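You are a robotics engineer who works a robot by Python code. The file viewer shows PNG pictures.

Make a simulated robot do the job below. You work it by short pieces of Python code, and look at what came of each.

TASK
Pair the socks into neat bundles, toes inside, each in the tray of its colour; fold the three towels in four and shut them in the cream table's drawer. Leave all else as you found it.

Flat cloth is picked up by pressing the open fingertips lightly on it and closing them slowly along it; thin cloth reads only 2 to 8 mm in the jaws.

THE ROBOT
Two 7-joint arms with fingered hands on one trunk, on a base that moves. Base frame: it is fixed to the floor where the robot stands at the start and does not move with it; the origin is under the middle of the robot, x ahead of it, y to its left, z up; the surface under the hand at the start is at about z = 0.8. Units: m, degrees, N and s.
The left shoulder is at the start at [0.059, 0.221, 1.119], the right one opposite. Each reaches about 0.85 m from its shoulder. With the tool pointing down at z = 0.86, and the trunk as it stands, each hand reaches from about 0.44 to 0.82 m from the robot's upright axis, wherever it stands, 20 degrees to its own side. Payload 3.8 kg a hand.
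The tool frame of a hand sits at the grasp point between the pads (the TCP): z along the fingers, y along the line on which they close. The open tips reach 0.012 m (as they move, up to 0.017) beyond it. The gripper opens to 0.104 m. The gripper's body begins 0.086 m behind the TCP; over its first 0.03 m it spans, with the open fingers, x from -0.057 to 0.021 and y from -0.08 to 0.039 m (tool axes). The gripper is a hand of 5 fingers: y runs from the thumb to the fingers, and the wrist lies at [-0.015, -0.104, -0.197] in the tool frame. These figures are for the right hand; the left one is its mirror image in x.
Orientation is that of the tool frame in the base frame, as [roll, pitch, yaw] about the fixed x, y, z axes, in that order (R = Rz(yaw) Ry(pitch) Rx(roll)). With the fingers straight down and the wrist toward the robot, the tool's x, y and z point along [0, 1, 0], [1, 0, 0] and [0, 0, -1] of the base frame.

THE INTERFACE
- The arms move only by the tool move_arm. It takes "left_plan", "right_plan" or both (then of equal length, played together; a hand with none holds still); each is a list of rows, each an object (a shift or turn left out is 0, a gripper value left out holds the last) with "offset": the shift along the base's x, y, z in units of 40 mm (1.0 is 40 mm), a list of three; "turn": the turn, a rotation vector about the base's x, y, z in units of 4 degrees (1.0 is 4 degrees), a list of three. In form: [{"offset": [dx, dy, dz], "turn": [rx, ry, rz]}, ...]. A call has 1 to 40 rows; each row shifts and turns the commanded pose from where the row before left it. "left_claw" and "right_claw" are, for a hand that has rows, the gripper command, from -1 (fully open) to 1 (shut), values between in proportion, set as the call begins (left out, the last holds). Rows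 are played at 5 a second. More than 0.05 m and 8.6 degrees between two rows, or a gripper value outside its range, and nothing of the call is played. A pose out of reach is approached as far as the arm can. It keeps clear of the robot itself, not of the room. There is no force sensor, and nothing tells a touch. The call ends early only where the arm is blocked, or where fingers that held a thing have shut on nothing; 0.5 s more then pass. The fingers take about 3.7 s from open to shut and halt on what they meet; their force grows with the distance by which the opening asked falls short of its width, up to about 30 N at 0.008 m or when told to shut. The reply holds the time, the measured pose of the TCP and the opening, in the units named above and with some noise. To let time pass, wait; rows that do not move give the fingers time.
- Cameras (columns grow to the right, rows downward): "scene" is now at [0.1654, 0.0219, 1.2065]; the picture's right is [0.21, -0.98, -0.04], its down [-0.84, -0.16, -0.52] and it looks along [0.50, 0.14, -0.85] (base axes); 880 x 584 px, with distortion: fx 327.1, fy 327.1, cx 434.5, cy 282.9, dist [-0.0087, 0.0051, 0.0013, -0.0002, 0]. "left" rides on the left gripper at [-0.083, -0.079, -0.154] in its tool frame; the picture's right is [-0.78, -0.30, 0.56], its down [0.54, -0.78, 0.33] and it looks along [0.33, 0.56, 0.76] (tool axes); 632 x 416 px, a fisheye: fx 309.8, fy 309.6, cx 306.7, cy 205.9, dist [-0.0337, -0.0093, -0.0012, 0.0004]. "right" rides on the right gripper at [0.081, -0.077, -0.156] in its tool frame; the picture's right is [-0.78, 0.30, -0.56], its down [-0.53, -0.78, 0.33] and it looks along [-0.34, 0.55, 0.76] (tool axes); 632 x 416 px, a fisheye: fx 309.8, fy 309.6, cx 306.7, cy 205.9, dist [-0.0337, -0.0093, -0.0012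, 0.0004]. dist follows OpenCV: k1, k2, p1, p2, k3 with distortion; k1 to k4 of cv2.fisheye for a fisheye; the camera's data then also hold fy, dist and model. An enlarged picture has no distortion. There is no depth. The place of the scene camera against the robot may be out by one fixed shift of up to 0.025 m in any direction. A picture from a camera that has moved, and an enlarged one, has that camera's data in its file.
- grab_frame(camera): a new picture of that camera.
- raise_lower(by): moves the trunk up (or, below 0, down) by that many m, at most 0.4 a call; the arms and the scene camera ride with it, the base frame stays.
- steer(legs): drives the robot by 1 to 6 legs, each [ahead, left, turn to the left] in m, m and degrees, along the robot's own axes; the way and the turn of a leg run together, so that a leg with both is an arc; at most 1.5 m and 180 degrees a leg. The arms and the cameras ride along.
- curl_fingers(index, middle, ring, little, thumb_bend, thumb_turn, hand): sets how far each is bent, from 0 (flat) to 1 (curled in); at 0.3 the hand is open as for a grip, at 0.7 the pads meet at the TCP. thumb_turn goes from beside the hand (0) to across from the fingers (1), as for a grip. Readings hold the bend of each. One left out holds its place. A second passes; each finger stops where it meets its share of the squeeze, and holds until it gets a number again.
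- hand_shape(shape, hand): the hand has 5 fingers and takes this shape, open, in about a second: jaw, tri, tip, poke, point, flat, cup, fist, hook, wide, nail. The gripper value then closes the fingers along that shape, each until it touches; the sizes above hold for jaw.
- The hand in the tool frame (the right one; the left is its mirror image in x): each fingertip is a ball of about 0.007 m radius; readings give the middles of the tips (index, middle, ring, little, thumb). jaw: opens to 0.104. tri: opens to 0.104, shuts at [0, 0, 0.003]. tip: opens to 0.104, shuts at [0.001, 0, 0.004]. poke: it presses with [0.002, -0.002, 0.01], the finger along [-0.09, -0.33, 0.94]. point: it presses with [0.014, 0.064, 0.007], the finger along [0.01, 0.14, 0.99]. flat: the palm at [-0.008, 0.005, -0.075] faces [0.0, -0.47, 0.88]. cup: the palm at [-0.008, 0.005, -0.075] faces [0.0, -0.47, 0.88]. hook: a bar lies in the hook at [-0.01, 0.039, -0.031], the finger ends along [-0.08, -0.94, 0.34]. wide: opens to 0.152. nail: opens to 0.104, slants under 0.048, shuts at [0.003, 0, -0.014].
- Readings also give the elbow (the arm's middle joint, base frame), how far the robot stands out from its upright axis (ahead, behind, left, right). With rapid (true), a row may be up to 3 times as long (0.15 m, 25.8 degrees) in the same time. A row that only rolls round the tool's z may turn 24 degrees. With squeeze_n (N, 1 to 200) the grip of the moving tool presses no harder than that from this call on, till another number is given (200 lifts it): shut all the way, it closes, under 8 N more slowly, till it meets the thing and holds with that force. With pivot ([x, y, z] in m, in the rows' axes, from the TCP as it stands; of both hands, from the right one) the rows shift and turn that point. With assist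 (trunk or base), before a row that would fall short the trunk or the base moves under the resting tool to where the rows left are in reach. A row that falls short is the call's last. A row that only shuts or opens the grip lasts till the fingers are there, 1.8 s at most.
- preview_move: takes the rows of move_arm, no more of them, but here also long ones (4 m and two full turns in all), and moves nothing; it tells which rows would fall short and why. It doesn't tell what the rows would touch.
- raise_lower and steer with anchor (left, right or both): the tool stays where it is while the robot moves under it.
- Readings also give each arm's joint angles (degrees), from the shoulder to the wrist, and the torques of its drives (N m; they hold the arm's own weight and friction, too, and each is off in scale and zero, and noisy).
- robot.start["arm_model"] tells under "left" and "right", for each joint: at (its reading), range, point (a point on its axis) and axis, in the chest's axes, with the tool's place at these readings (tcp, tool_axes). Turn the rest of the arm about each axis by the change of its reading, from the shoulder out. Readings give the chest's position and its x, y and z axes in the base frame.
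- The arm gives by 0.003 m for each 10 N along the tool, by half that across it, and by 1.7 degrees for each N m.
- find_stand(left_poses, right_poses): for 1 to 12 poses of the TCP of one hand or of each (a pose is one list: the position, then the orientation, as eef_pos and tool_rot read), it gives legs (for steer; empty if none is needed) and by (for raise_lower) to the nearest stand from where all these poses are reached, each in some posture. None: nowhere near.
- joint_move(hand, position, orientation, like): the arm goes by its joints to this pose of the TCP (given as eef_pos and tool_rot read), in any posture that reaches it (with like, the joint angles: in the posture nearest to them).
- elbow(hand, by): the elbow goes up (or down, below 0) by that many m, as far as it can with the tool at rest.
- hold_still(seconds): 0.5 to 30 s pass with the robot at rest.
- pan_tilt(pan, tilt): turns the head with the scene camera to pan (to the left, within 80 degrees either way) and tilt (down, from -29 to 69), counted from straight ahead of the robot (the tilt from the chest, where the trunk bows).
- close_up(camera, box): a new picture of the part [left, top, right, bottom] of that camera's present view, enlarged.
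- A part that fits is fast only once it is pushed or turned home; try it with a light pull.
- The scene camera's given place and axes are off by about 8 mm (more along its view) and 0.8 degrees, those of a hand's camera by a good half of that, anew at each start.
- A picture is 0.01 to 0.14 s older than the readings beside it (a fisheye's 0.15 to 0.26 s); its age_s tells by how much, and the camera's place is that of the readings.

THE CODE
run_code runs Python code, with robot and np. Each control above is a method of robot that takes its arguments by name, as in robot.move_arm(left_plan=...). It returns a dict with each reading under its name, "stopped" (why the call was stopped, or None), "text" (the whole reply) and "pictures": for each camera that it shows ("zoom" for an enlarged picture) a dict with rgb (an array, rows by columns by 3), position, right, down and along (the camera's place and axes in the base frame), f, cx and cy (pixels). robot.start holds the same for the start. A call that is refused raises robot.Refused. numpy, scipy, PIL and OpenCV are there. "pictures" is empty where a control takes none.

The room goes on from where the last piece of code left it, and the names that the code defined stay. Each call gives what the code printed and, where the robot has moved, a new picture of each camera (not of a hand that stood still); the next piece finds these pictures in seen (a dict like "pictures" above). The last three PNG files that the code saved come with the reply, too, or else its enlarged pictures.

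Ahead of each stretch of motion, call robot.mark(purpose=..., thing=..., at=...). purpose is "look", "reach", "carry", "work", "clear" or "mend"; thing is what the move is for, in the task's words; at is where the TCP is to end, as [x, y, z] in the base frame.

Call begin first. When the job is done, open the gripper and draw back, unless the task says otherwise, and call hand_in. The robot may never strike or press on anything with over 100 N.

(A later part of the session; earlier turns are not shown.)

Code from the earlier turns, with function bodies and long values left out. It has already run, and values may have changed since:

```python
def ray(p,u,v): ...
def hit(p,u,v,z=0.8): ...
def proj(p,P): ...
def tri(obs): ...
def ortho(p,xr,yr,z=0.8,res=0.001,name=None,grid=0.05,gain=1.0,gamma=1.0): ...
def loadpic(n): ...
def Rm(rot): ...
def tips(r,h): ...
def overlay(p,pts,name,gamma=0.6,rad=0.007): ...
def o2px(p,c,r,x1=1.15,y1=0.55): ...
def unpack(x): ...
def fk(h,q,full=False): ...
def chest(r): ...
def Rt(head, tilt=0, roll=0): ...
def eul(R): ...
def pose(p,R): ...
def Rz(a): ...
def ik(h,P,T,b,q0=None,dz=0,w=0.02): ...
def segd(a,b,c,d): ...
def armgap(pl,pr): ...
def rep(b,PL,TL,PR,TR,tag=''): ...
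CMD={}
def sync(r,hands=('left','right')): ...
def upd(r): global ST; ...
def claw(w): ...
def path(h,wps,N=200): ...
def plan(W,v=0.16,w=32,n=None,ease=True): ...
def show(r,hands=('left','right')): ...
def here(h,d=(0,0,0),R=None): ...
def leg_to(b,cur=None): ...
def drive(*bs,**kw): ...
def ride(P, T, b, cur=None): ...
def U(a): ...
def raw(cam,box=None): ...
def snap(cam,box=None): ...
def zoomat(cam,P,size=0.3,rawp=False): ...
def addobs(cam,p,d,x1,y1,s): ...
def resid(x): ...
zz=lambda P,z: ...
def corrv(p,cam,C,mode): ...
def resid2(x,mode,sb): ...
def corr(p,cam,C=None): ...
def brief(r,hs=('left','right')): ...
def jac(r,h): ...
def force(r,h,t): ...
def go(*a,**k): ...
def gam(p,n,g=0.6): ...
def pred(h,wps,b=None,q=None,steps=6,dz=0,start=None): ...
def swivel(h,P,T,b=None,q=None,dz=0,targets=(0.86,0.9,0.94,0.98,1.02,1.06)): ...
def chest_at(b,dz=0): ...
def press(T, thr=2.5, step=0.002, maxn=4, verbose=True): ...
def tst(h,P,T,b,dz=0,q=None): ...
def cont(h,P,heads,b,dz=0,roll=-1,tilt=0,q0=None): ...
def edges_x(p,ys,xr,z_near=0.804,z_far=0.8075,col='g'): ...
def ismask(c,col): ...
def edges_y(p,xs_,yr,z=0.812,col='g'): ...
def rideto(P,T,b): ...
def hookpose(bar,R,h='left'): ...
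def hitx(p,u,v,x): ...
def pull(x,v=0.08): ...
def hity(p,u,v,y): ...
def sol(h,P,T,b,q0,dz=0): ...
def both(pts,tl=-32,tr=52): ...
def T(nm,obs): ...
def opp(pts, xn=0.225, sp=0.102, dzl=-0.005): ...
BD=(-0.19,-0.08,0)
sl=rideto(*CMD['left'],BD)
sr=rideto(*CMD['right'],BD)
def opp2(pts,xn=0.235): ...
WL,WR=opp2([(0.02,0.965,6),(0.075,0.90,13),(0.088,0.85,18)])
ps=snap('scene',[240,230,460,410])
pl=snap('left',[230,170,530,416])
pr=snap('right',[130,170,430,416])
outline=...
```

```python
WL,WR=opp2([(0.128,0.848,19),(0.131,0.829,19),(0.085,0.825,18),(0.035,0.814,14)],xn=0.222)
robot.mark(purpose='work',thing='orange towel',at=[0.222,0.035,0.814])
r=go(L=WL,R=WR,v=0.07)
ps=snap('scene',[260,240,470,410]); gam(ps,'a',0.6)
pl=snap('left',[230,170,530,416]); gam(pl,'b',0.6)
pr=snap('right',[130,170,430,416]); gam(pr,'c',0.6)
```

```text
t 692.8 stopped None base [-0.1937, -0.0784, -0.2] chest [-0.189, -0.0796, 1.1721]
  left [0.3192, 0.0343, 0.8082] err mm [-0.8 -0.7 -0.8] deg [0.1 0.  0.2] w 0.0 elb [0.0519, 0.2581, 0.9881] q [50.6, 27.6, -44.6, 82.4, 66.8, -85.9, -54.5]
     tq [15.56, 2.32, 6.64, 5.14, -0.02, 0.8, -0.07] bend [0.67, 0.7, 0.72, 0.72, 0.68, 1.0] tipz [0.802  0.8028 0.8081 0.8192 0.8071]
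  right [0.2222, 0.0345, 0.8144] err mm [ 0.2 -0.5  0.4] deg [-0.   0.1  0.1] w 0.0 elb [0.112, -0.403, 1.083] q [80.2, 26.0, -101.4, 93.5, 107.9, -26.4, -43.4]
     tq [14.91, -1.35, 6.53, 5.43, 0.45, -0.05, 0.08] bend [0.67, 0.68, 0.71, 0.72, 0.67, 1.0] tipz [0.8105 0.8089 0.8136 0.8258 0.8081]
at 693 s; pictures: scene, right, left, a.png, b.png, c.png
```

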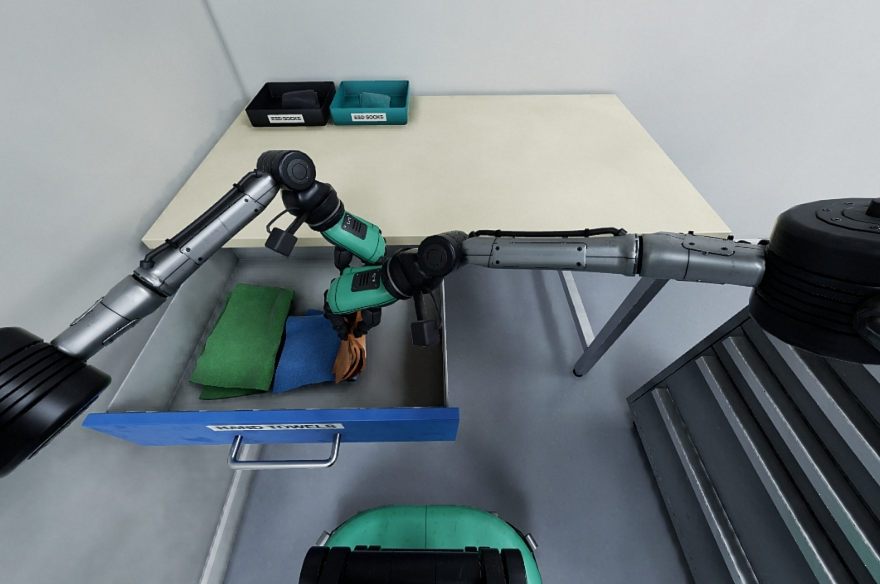

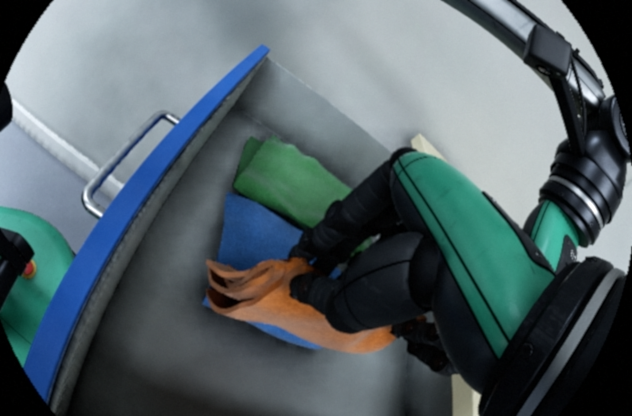

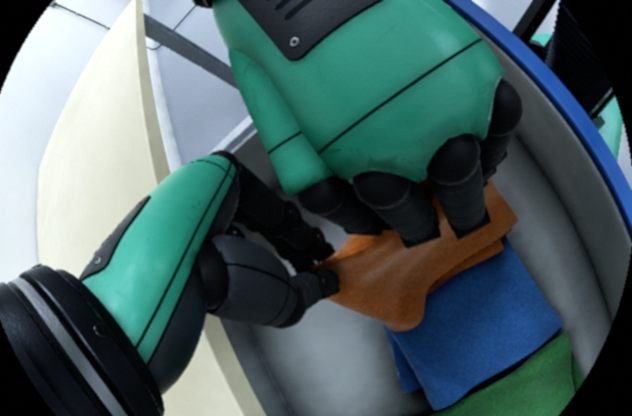

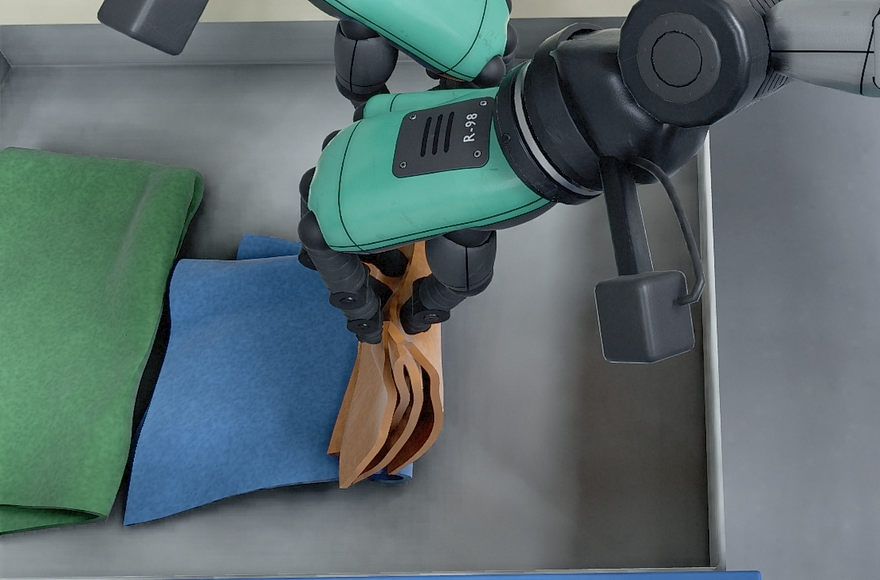

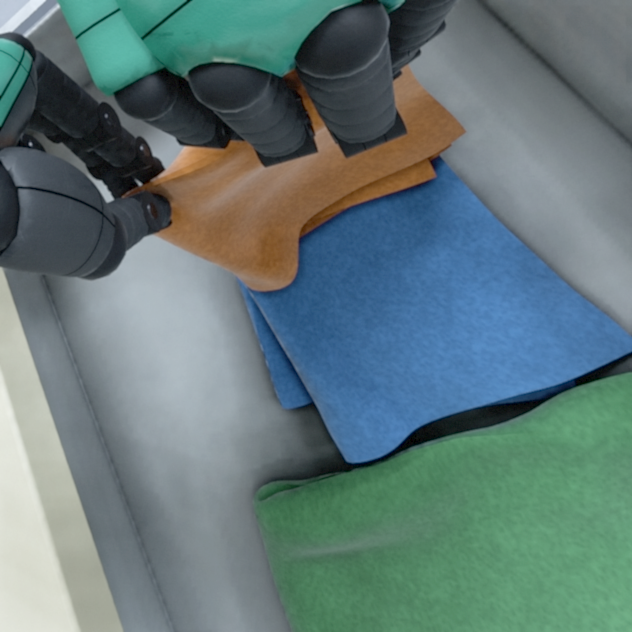

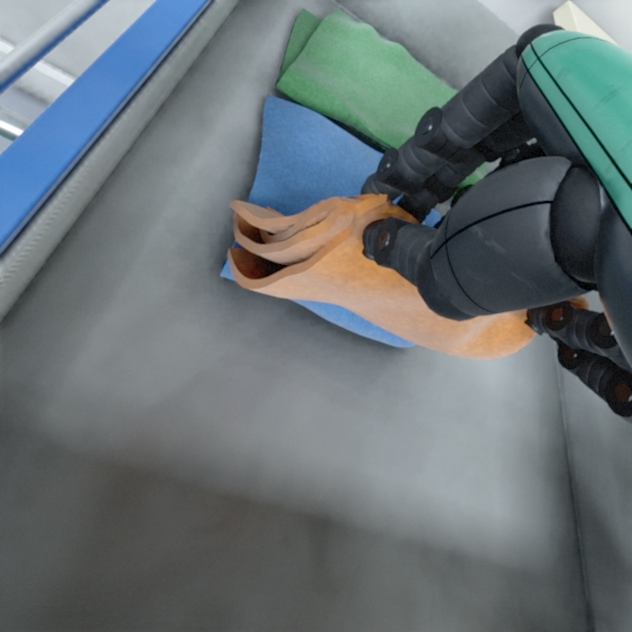

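```python
WL,WR=opp2([(-0.02,0.778,4),(-0.052,0.733,-9),(-0.065,0.697,-15)],xn=0.222)
r=go(L=WL,R=WR,dry=True)
if 'every row is in reach' in r['text']:
    robot.mark(purpose='work',thing='orange towel',at=[0.222,-0.065,0.697])
    r=go(L=WL,R=WR,v=0.07,w=20)
    ps=snap('scene',[290,260,480,415]); gam(ps,'a',0.6)
    pl=snap('left',[230,150,600,416]); gam(pl,'b',0.6)
    pr=snap('right',[130,80,430,380]); gam(pr,'c',0.5)
```

```text
8 rows; every row is in reach
left fingertips at the last pose, as now bent (base frame): [[0.313, -0.073, 0.689], [0.329, -0.072, 0.689], [0.347, -0.066, 0.692], [0.363, -0.064, 0.704], [0.317, -0.055, 0.685]]
right fingertips at the last pose, as now bent (base frame): [[0.216, -0.062, 0.691], [0.234, -0.061, 0.689], [0.25, -0.064, 0.696], [0.264, -0.062, 0.708], [0.223, -0.078, 0.697]]
t 696.3 stopped None base [-0.1937, -0.0785, -0.2] chest [-0.1893, -0.0797, 1.1723]
  left [0.32, -0.066, 0.6931] err mm [ 0.  -1.   1.1] deg [ 0.1  0.1 -0. ] w 0.0 elb [0.033, 0.1859, 0.9419] q [41.1, 12.3, -36.2, 54.1, 83.1, -67.2, -86.4]
     tq [14.35, 0.3, 2.94, 5.93, 0.67, 0.46, -0.01] bend [0.64, 0.68, 0.72, 0.72, 0.69, 1.0] tipz [0.6895 0.6886 0.693  0.705  0.6866]
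  right [0.2216, -0.0658, 0.6977] err mm [-0.4 -0.8  0.7] deg [ 0.3  0.2 -0.3] w 0.0 elb [0.1259, -0.3709, 1.097] q [85.4, 18.8, -119.0, 85.4, 92.2, -35.4, -26.1]
     tq [15.15, -1.42, 5.55, 3.37, 0.26, -0.11, 0.01] bend [0.69, 0.7, 0.71, 0.72, 0.67, 1.0] tipz [0.6922 0.6903 0.6974 0.7086 0.6973]
at 696 s; pictures: scene, right, left, a.png, b.png, c.png
```

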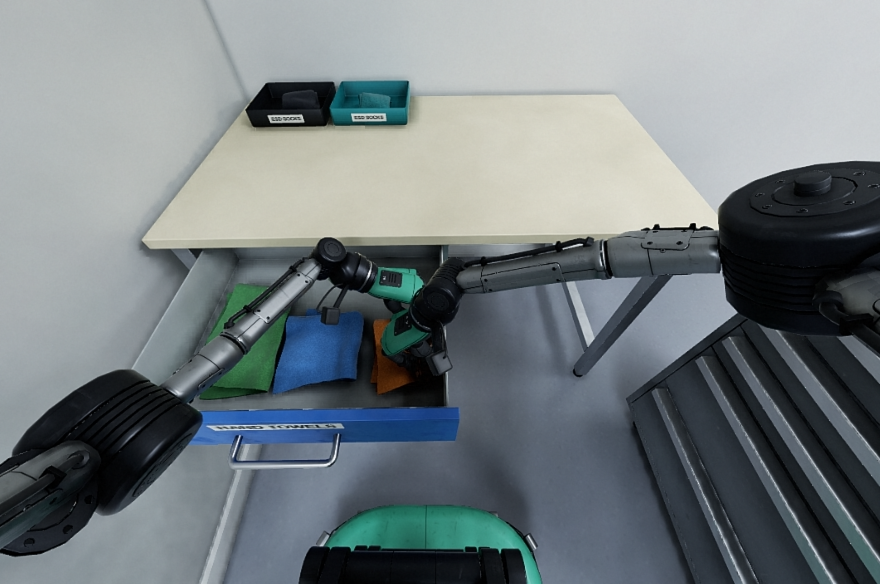

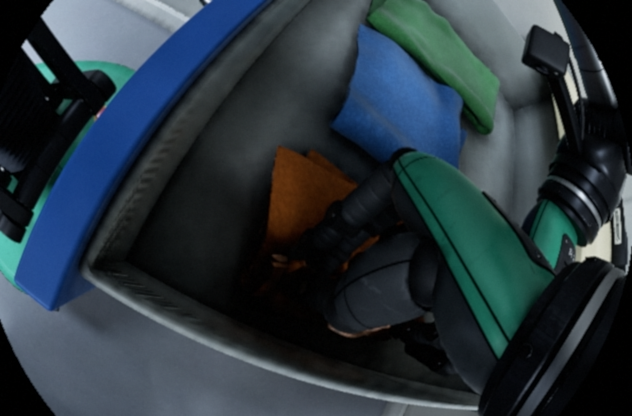

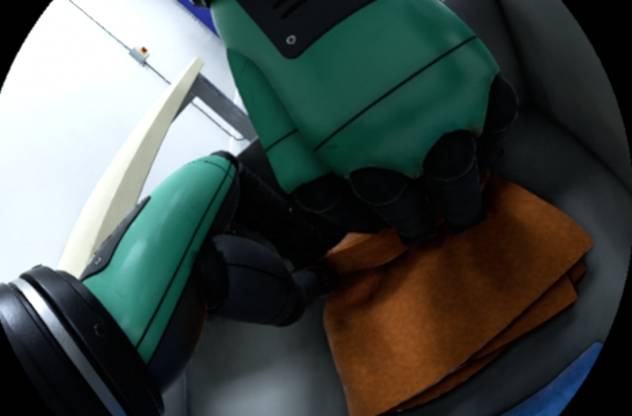

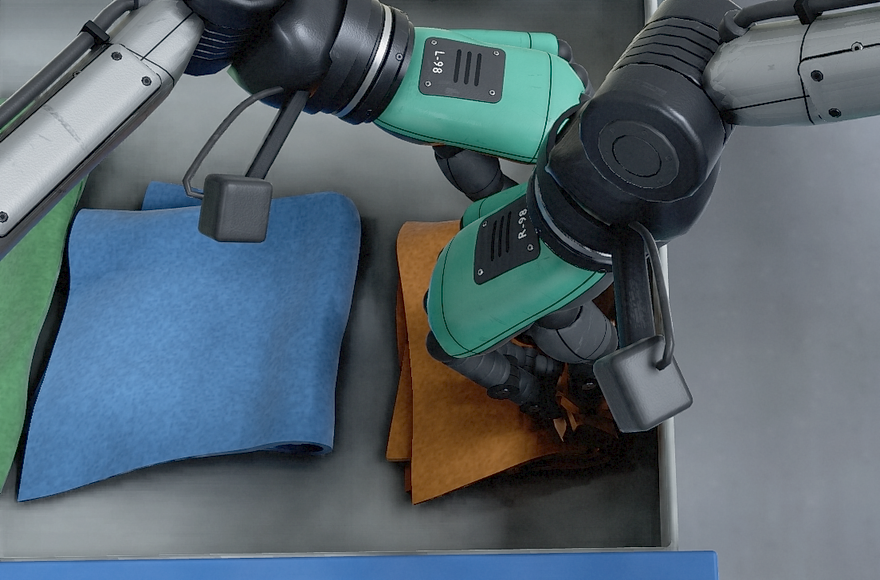

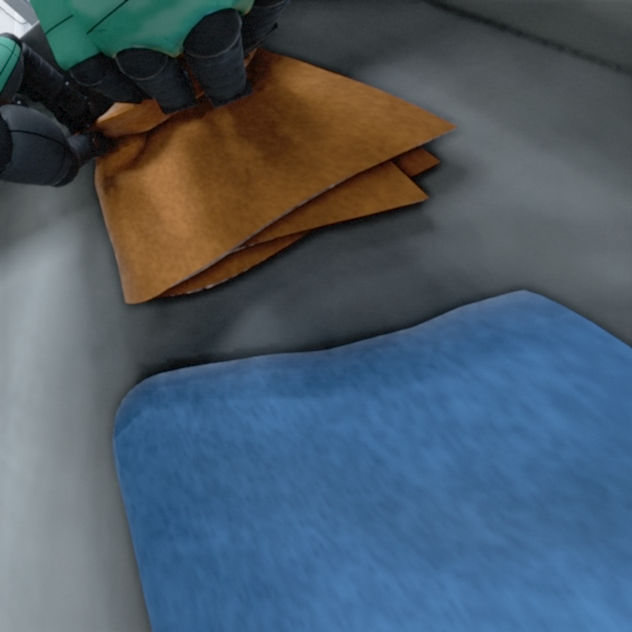

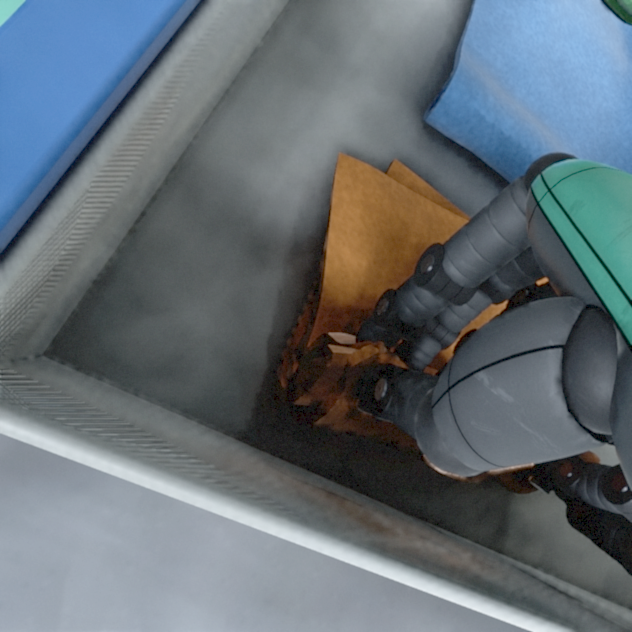

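```python
pr=snap('right',[225,220,365,345]); gam(pr,'c',0.45)
ps=snap('scene',[365,345,455,405]); gam(ps,'a',0.45)
pl=snap('left',[280,200,450,370]); gam(pl,'b',0.5)
```

```text
at 696 s; pictures: c.png, a.png, b.png
```

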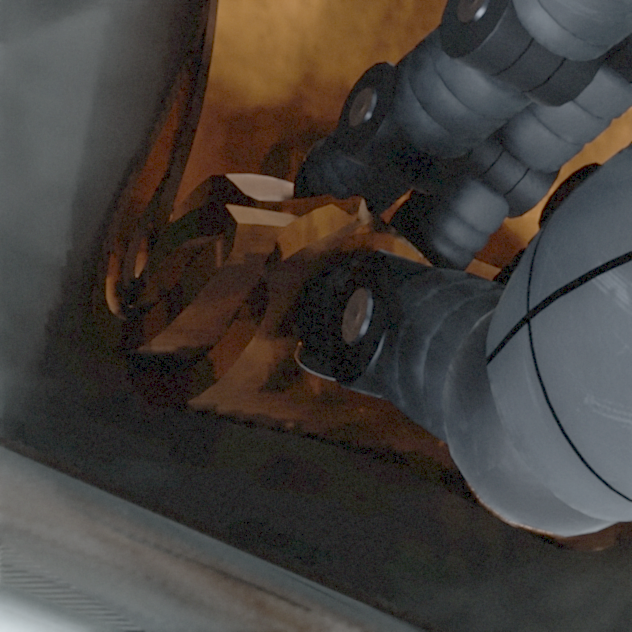

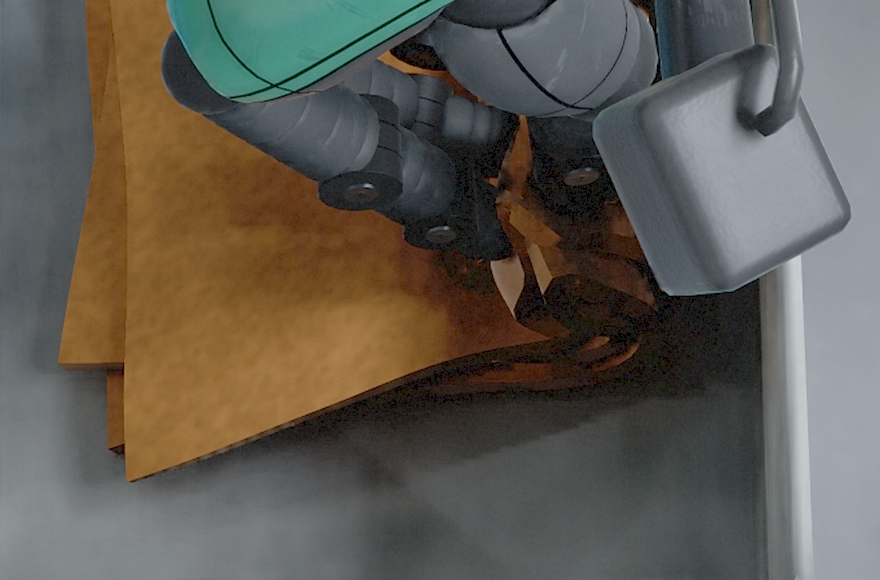

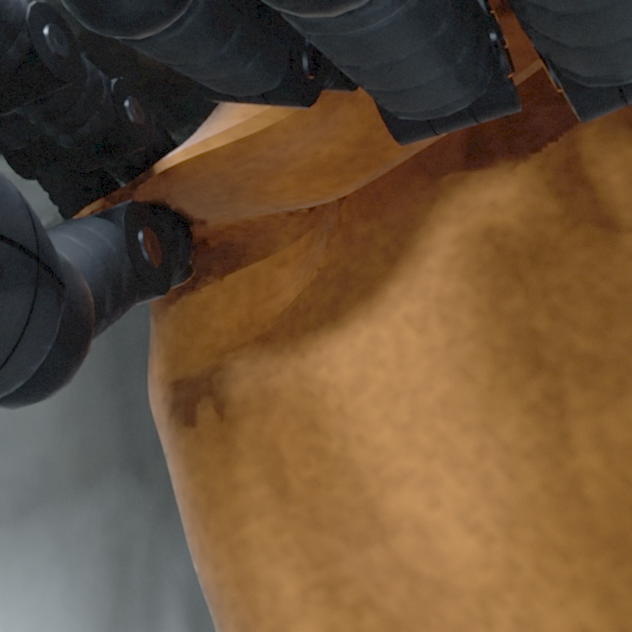

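```python
WL,WR=opp2([(-0.052,0.706,-7),(-0.036,0.706,2)],xn=0.222)
robot.mark(purpose='work',thing='orange towel',at=[0.222,-0.036,0.706])
r=go(L=WL,R=WR,v=0.04,w=16)
pr=snap('right',[190,130,400,350]); gam(pr,'c',0.45)
ps=snap('scene',[335,305,465,410]); gam(ps,'a',0.45)
pl=snap('left',[230,150,600,416]); gam(pl,'b',0.5)
```

```text
t 698.4 stopped None base [-0.1937, -0.0784, -0.2] chest [-0.1891, -0.0798, 1.1722]
  left [0.3198, -0.0372, 0.701] err mm [-0.2 -1.2  0. ] deg [ 0.1  0.  -0. ] w 0.0 elb [0.041, 0.2031, 0.953] q [44.1, 16.4, -44.1, 63.7, 69.2, -69.5, -69.1]
     tq [15.67, 0.13, 4.44, 5.65, 0.36, 0.58, 0.01] bend [0.65, 0.69, 0.72, 0.72, 0.69, 1.0] tipz [0.6958 0.6938 0.7009 0.7128 0.6973]
  right [0.2227, -0.0369, 0.7065] err mm [ 0.7 -0.9  0.5] deg [-0.1 -0.1  0.2] w 0.0 elb [0.1029, -0.4041, 1.06] q [75.8, 26.0, -108.5, 85.9, 102.3, -28.0, -46.0]
     tq [14.04, -0.68, 6.28, 4.41, 0.42, -0.09, -0.04] bend [0.68, 0.69, 0.71, 0.72, 0.67, 1.0] tipz [0.702  0.7001 0.705  0.7182 0.7026]
at 698 s; pictures: scene, right, left, c.png, a.png, b.png
```

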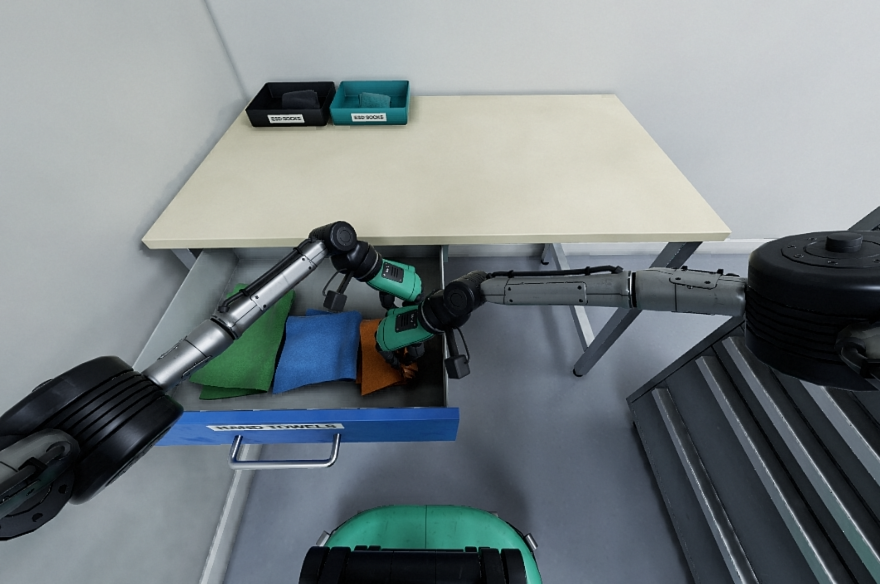

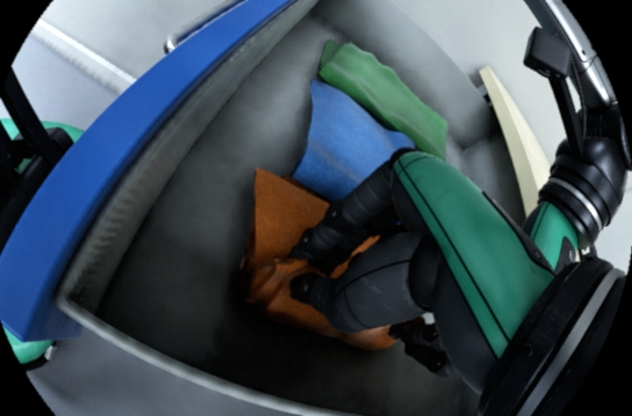

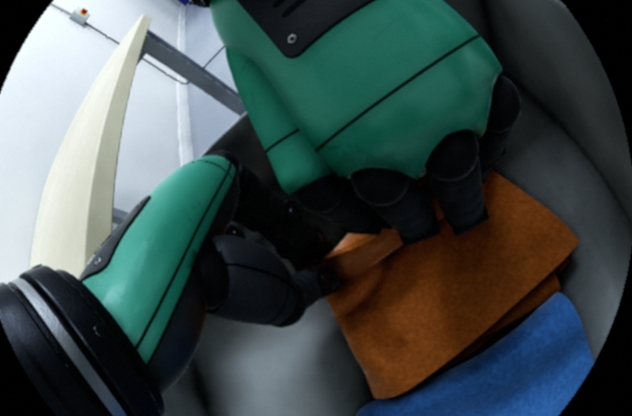

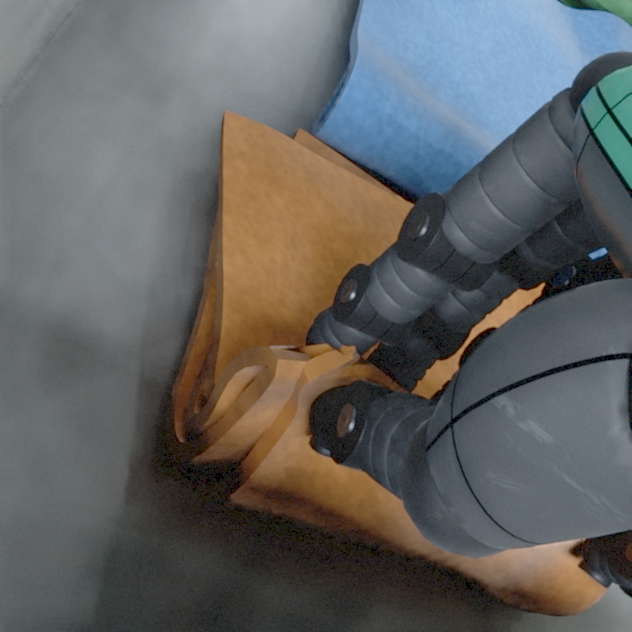

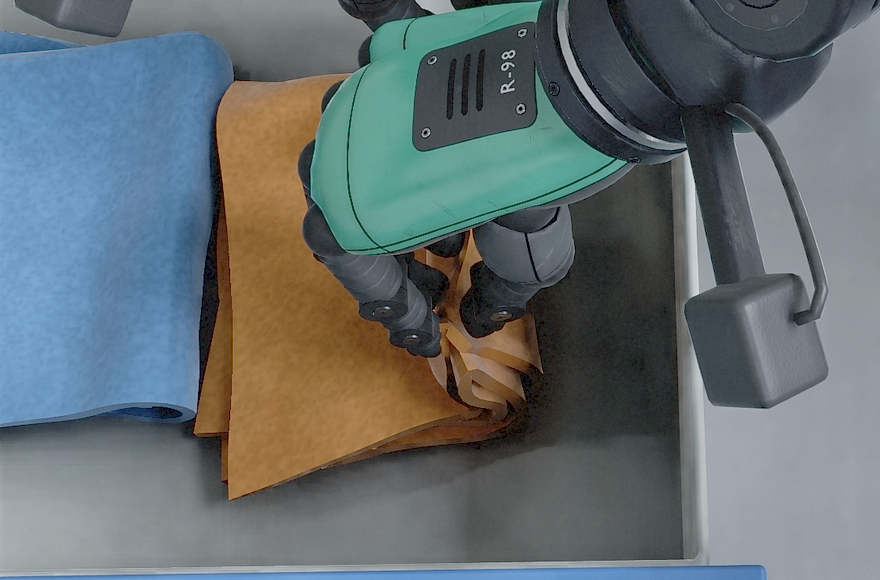

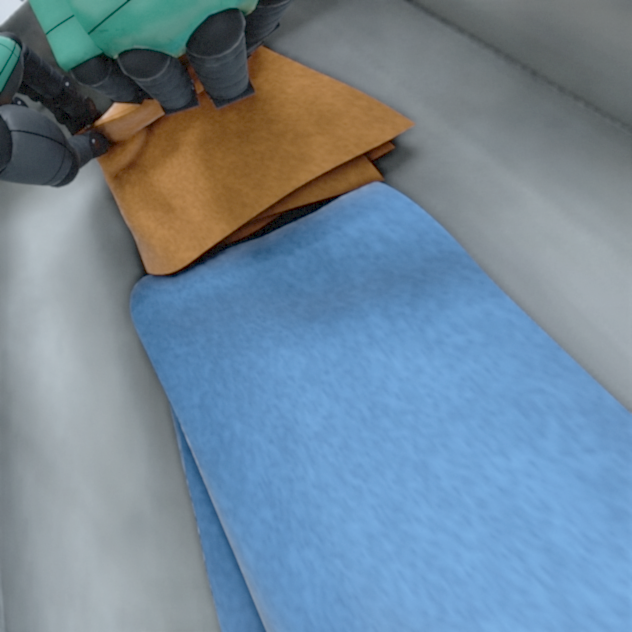

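```python
robot.mark(purpose='clear',thing='orange towel',at=[0.222,-0.07,0.82])
WL,WR=opp2([(-0.044,0.707,-3)],xn=0.222)
r=go(L=WL,R=WR,lw=0.022,rw=0.022,n=4,quiet=True)
WL,WR=opp2([(-0.060,0.714,-11),(-0.066,0.745,-12)],xn=0.222)
WL+=[([0.32,-0.02,0.82],Rt(-82,0,-6))];WR+=[([0.225,-0.10,0.83],Rt(82,0,6))]
r=go(L=WL,R=WR,v=0.08,w=24)
pr=snap('right',[160,100,400,350]); gam(pr,'c',0.45)
ps=snap('scene',[325,295,465,410]); gam(ps,'a',0.45)
pl=snap('left',[280,150,560,416]); gam(pl,'b',0.5)
```

```text
t 702.8 stopped None base [-0.1937, -0.0784, -0.2] chest [-0.1891, -0.0799, 1.1723]
  left [0.3201, -0.0208, 0.8199] err mm [ 0.1 -0.8 -0.1] deg [-0.   0.1 -0.2] w 0.0217 elb [0.0279, 0.256, 0.9648] q [42.9, 26.7, -37.3, 85.4, 74.8, -73.8, -52.8]
     tq [13.89, 0.85, 5.03, 5.63, 0.92, 0.44, 0.08] bend [0.61, 0.61, 0.62, 0.61, 0.61, 1.0] tipz [0.818  0.818  0.8209 0.8344 0.8152]
  right [0.2242, -0.1007, 0.8303] err mm [-0.8 -0.7  0.3] deg [ 0.2 -0.2 -0.2] w 0.0232 elb [0.0971, -0.459, 1.168] q [99.8, 37.8, -115.3, 107.7, 94.6, -36.6, -17.8]
     tq [15.82, 0.19, 7.29, 2.14, -0.13, 0.56, -0.1] bend [0.61, 0.61, 0.61, 0.62, 0.61, 1.0] tipz [0.8248 0.8251 0.8287 0.8395 0.8293]
at 703 s; pictures: scene, right, left, c.png, a.png, b.png
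```

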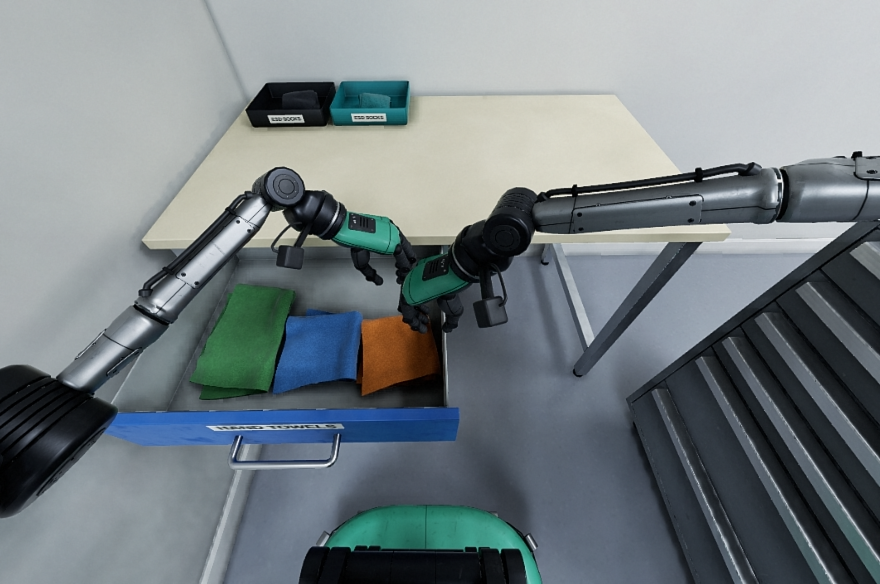

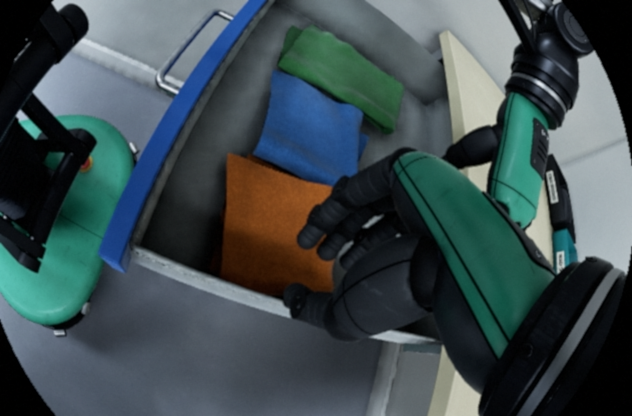

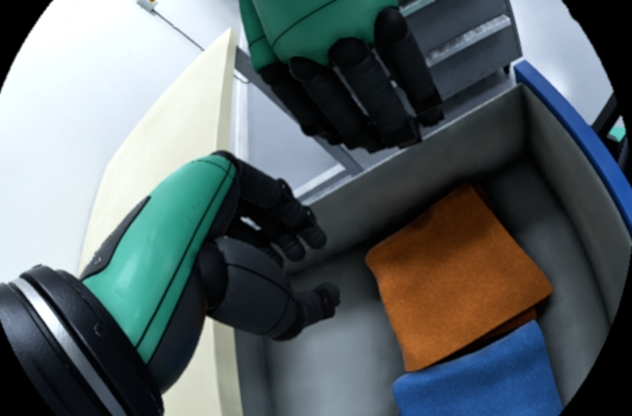

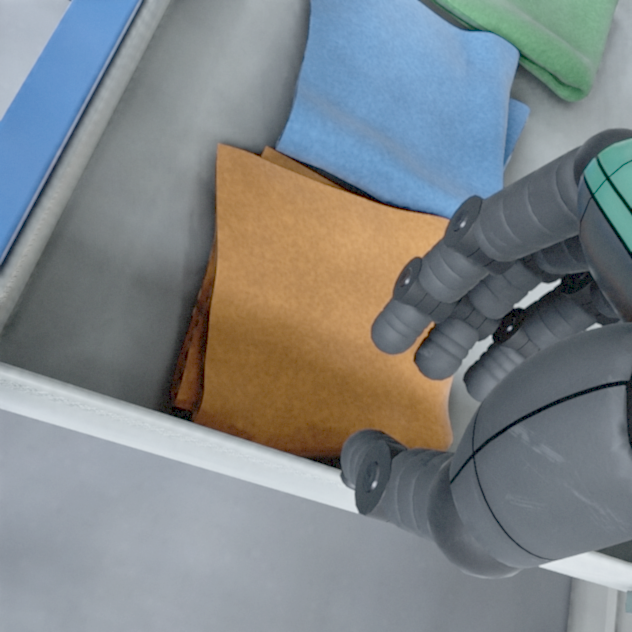

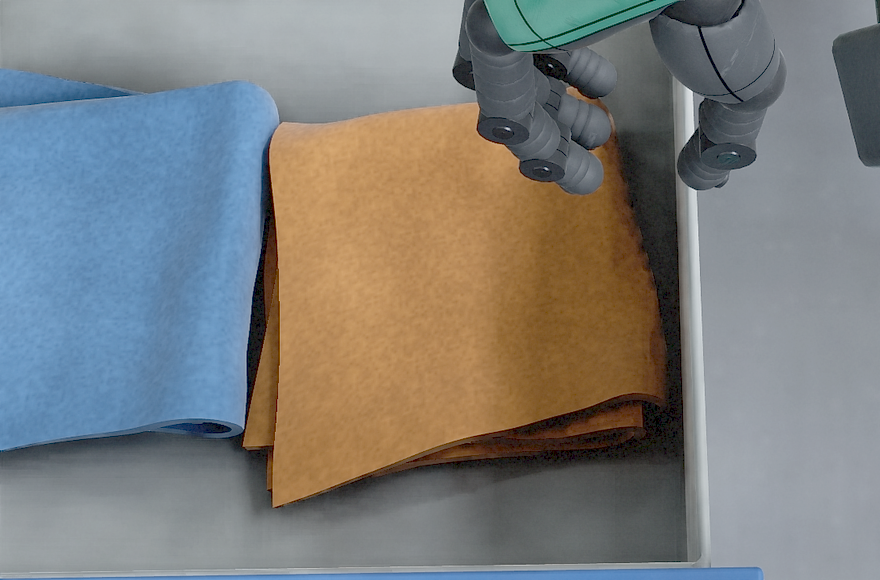

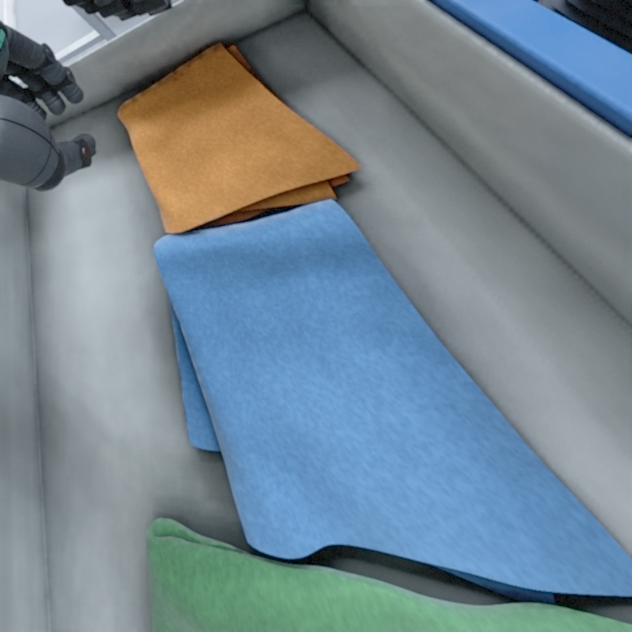

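```python
pb=snap('scene',[200,410,380,490]); gam(pb,'a',0.7)
RP=Rt(0,0,-45)
WL=[([0.27,0.06,0.85],Rt(-50,0,-22)),([0.13,0.125,0.83],Rt(-15,0,-43)),([0.03,0.13,0.79],Rt(-3,0,-46)),([0.005,0.13,0.725],RP),([0.012,0.13,0.677],RP)]
WR=[([0.23,-0.18,0.86],Rt(62,0,3)),([0.24,-0.25,0.885],Rt(42,0,0)),([0.25,-0.29,0.895],Rt(28,0,-3)),([0.255,-0.30,0.90],Rt(22,0,-4)),([0.26,-0.31,0.90],Rt(18,0,-5))]
pred('left',WL+[([0.2,0.13,0.677],RP),([0.40,0.13,0.677],RP)]);pred('right',WR)
r=go(L=WL,R=WR,w=40,v=0.18,dry=True)
r=go(L=WL+[([0.2,0.13,0.677],RP),([0.405,0.13,0.677],RP)],w=40,v=0.2,dry=True)
```

```text
left [0.27 0.06 0.85] err 0.0 q [  5.  43. -12. 118.  68. -47. -30.] elbow [-0.125  0.336  0.95 ] minz 0.949
left [0.13  0.125 0.83 ] err 0.0 q [-56.  30.   4. 138.  53.   9. -34.] elbow [-0.359  0.29   1.027] minz 0.948
left [0.03 0.13 0.79] err 0.1 q [-63.  49. -19. 130.  66.  55. -49.] elbow [-0.327  0.354  1.072] minz 1.039
left [0.005 0.13  0.725] err 0.0 q [-55.  41. -26. 116.  61.  58. -44.] elbow [-0.336  0.324  1.035] minz 1.035
left [0.012 0.13  0.677] err 0.0 q [-46.  37. -30. 104.  58.  58. -39.] elbow [-0.326  0.306  1.001] minz 1.001
left [0.2   0.13  0.677] err 0.0 q [-23.  29. -24. 100.  71.  35. -49.] elbow [-0.254  0.273  0.928] minz 0.928
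left [0.4   0.13  0.677] err 0.0 q [ 12.  19. -26.  70.  74.  22. -48.] elbow [-0.097  0.223  0.891] minz 0.889
right [ 0.23 -0.18  0.86] err 0.0 q [ 106.   56. -119.  119.   83.  -35.    2.] elbow [ 0.035 -0.529  1.183] minz 1.172
right [ 0.24  -0.25   0.885] err 0.0 q [ 109.   71. -119.  126.   70.  -38.   20.] elbow [-0.033 -0.57   1.178] minz 1.178
right [ 0.25  -0.29   0.895] err 0.0 q [ 109.   79. -118.  129.   59.  -40.   35.] elbow [-0.068 -0.583  1.171] minz 1.171
right [ 0.255 -0.3    0.9  ] err 0.0 q [ 109.   80. -118.  130.   54.  -43.   43.] elbow [-0.074 -0.585  1.17 ] minz 1.170
right [ 0.26 -0.31  0.9 ] err 0.0 q [ 108.   81. -118.  130.   50.  -43.   48.] elbow [-0.078 -0.586  1.168] minz 1.168
18 rows; every row is in reach
left fingertips at the last pose, as now bent (base frame): [[0.028, 0.123, 0.687], [0.028, 0.14, 0.687], [0.026, 0.157, 0.689], [0.019, 0.172, 0.7], [0.001, 0.129, 0.661]]
right fingertips at the last pose, as now bent (base frame): [[0.275, -0.299, 0.897], [0.282, -0.315, 0.897], [0.286, -0.33, 0.901], [0.292, -0.344, 0.914], [0.242, -0.316, 0.895]]
28 rows; every row is in reach
left fingertips at the last pose, as now bent (base frame): [[0.421, 0.123, 0.687], [0.421, 0.14, 0.687], [0.419, 0.157, 0.689], [0.412, 0.172, 0.701], [0.394, 0.129, 0.662]]
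at 703 s; pictures: scene, a.png
```

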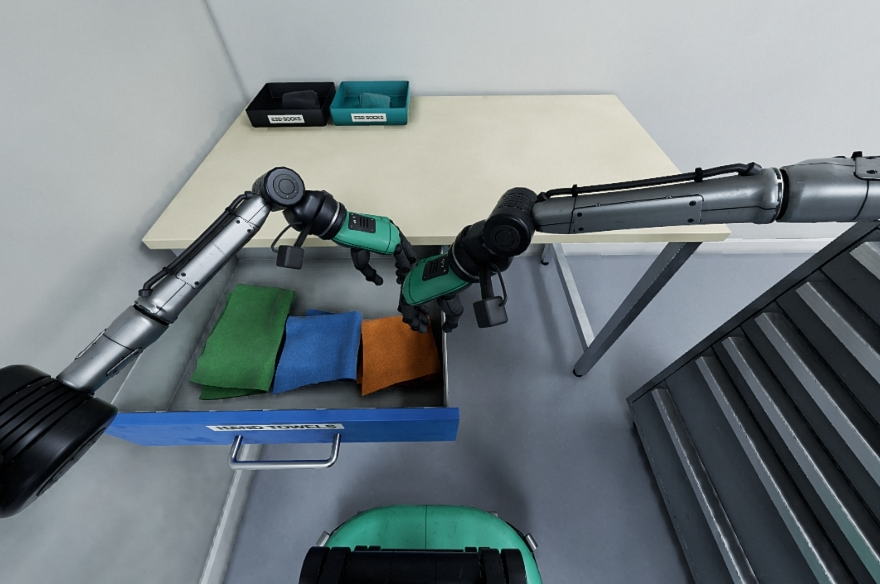

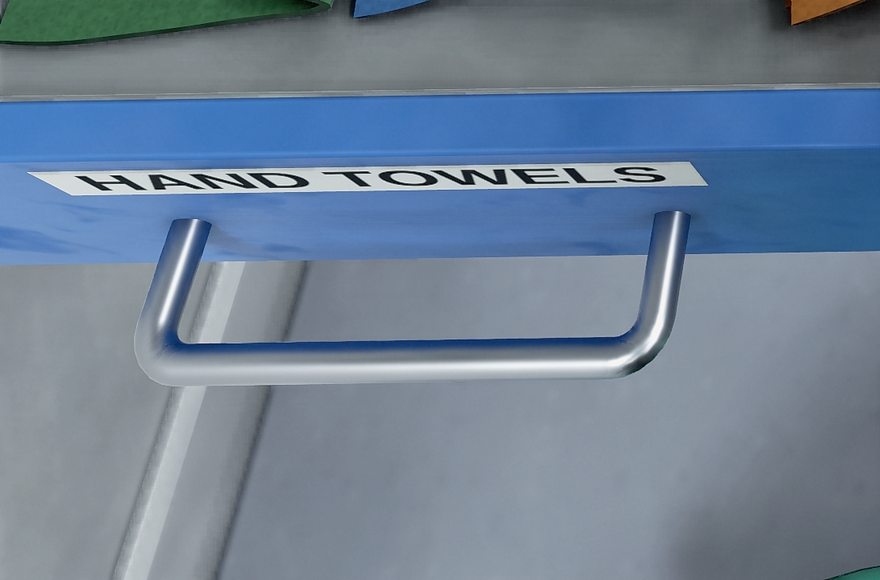

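```python
print(np.round(hit(pb,400,360,0.698),3))
robot.mark(purpose='reach',thing='drawer handle',at=[0.012,0.13,0.677])
r=go(L=WL,R=WR,w=40,v=0.18,lw=0.0,rw=0.104)
pg=snap('scene',[175,265,465,415]); gam(pg,'a',0.6)
_=ortho(pg,(0.14,0.46),(-0.14,0.40),z=0.675,res=0.0006,name='b.png',gamma=0.6)
pl=snap('left',[200,120,500,380]); gam(pl,'c',0.7)
```

```text
[0.055 0.134 0.698]
t 707.2 stopped None base [-0.1937, -0.0784, -0.2] chest [-0.1894, -0.08, 1.1723]
  left [0.0124, 0.1292, 0.6767] err mm [ 0.4 -0.8 -0.3] deg [ 0.2 -0.2 -0.1] w 0.0 elb [-0.335, 0.296, 1.0021] q [-47.5, 34.5, -27.1, 104.0, 54.9, 56.1, -37.3]
     tq [-4.71, 3.01, -0.41, 5.5, -0.33, 0.71, 0.06] bend [0.7, 0.71, 0.71, 0.71, 0.69, 1.0] tipz [0.6747 0.677  0.6794 0.6892 0.6691]
  right [0.2593, -0.3109, 0.8998] err mm [-0.7 -0.9 -0.2] deg [-0.2 -0.2 -0.1] w 0.1014 elb [-0.0802, -0.586, 1.167] q [106.7, 81.5, -116.0, 130.5, 49.6, -43.7, 48.0]
     tq [9.91, -1.68, 7.3, 2.54, -0.66, 0.37, -0.14] bend [0.31, 0.3, 0.3, 0.31, 0.28, 0.97] tipz [0.9023 0.9009 0.9043 0.9241 0.8925]
at 707 s; pictures: scene, right, left, a.png, b.png, c.png
```

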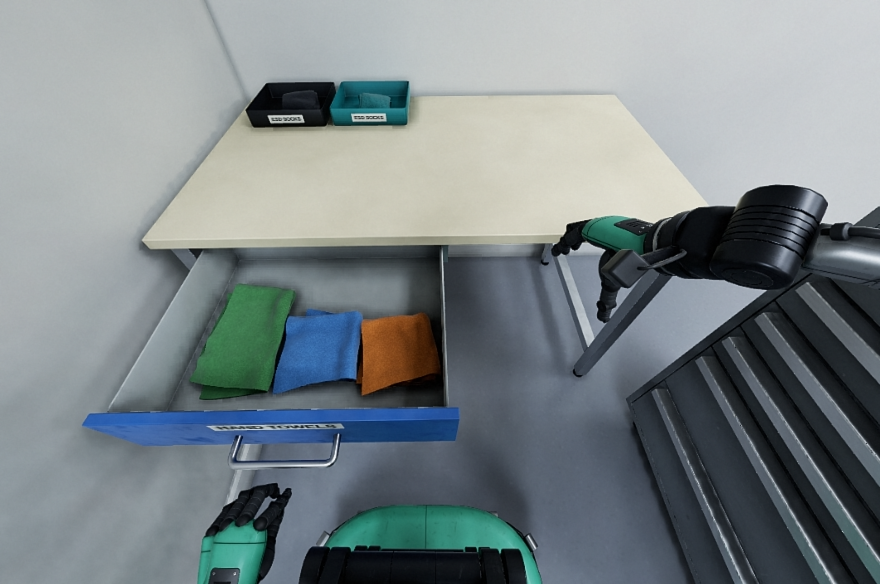

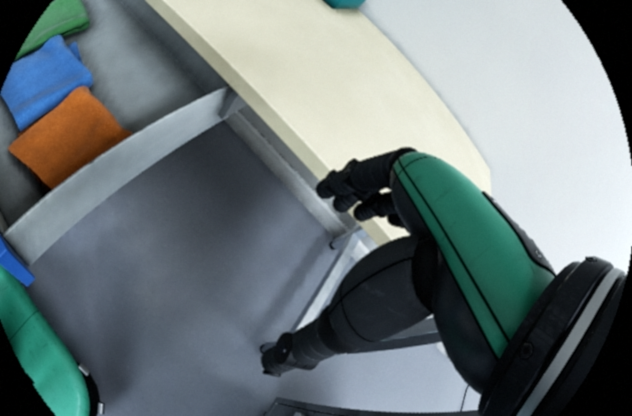

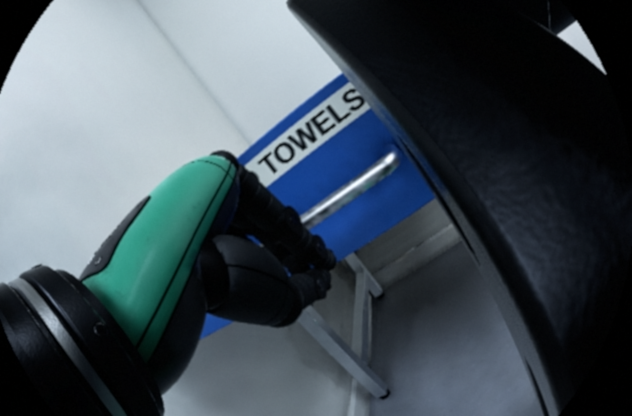

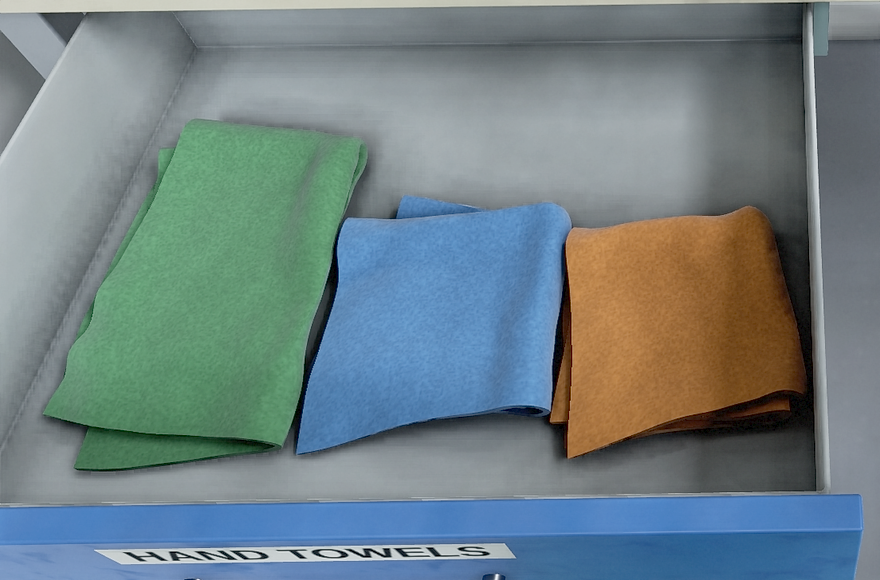

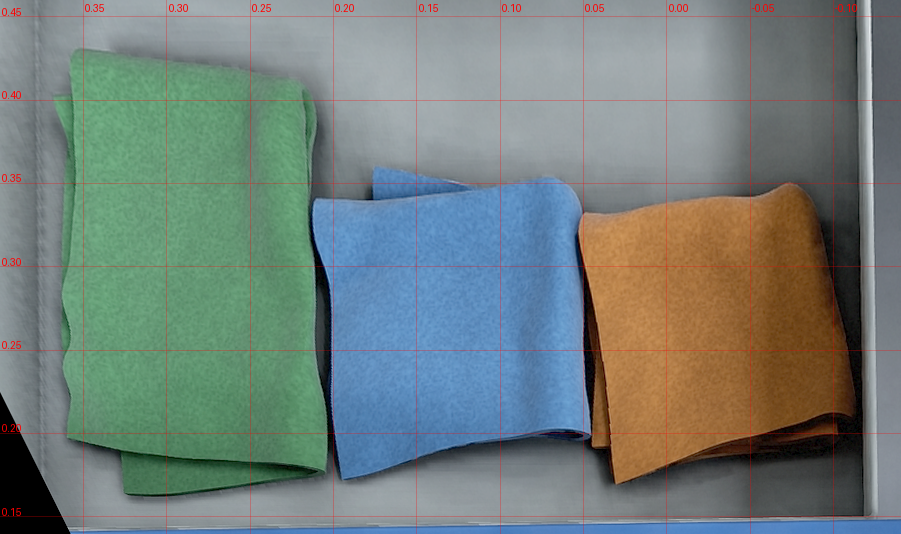

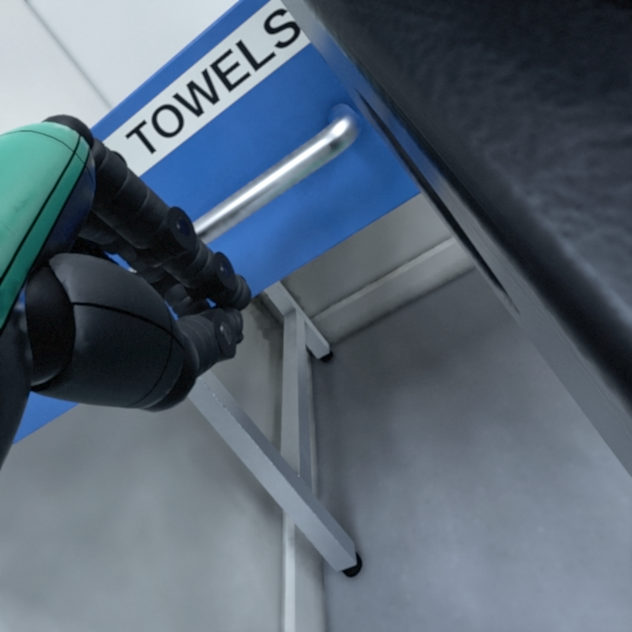

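```python
robot.mark(purpose='work',thing='drawer',at=[0.395,0.135,0.677])
r=go(L=[([0.035,0.135,0.677],RP)],v=0.06,quiet=True,ease=False)
r=go(L=[([0.37,0.135,0.677],RP)],v=0.10)
tq0=np.array(r['left_joint torques'])
pb=snap('scene',[170,220,470,330]); gam(pb,'a',0.7)
pl=snap('left',[200,60,560,380]); gam(pl,'c',0.7)
```

```text
t 712.5 stopped None base [-0.1938, -0.0784, -0.2] chest [-0.1909, -0.079, 1.1723]
  left [0.363, 0.1366, 0.6756] err mm [-7.   1.6 -1.4] deg [ 0.  -0.1  0.6] w 0.0 elb [-0.135, 0.2241, 0.8858] q [4.0, 18.5, -21.0, 77.2, 70.5, 21.2, -48.8]
     tq [16.48, -0.39, 1.44, 11.67, -0.74, 0.42, 0.19] bend [0.71, 0.74, 0.72, 0.71, 0.68, 1.0] tipz [0.6724 0.6726 0.6758 0.688  0.6663]
at 712 s; pictures: scene, left, a.png, c.png
```

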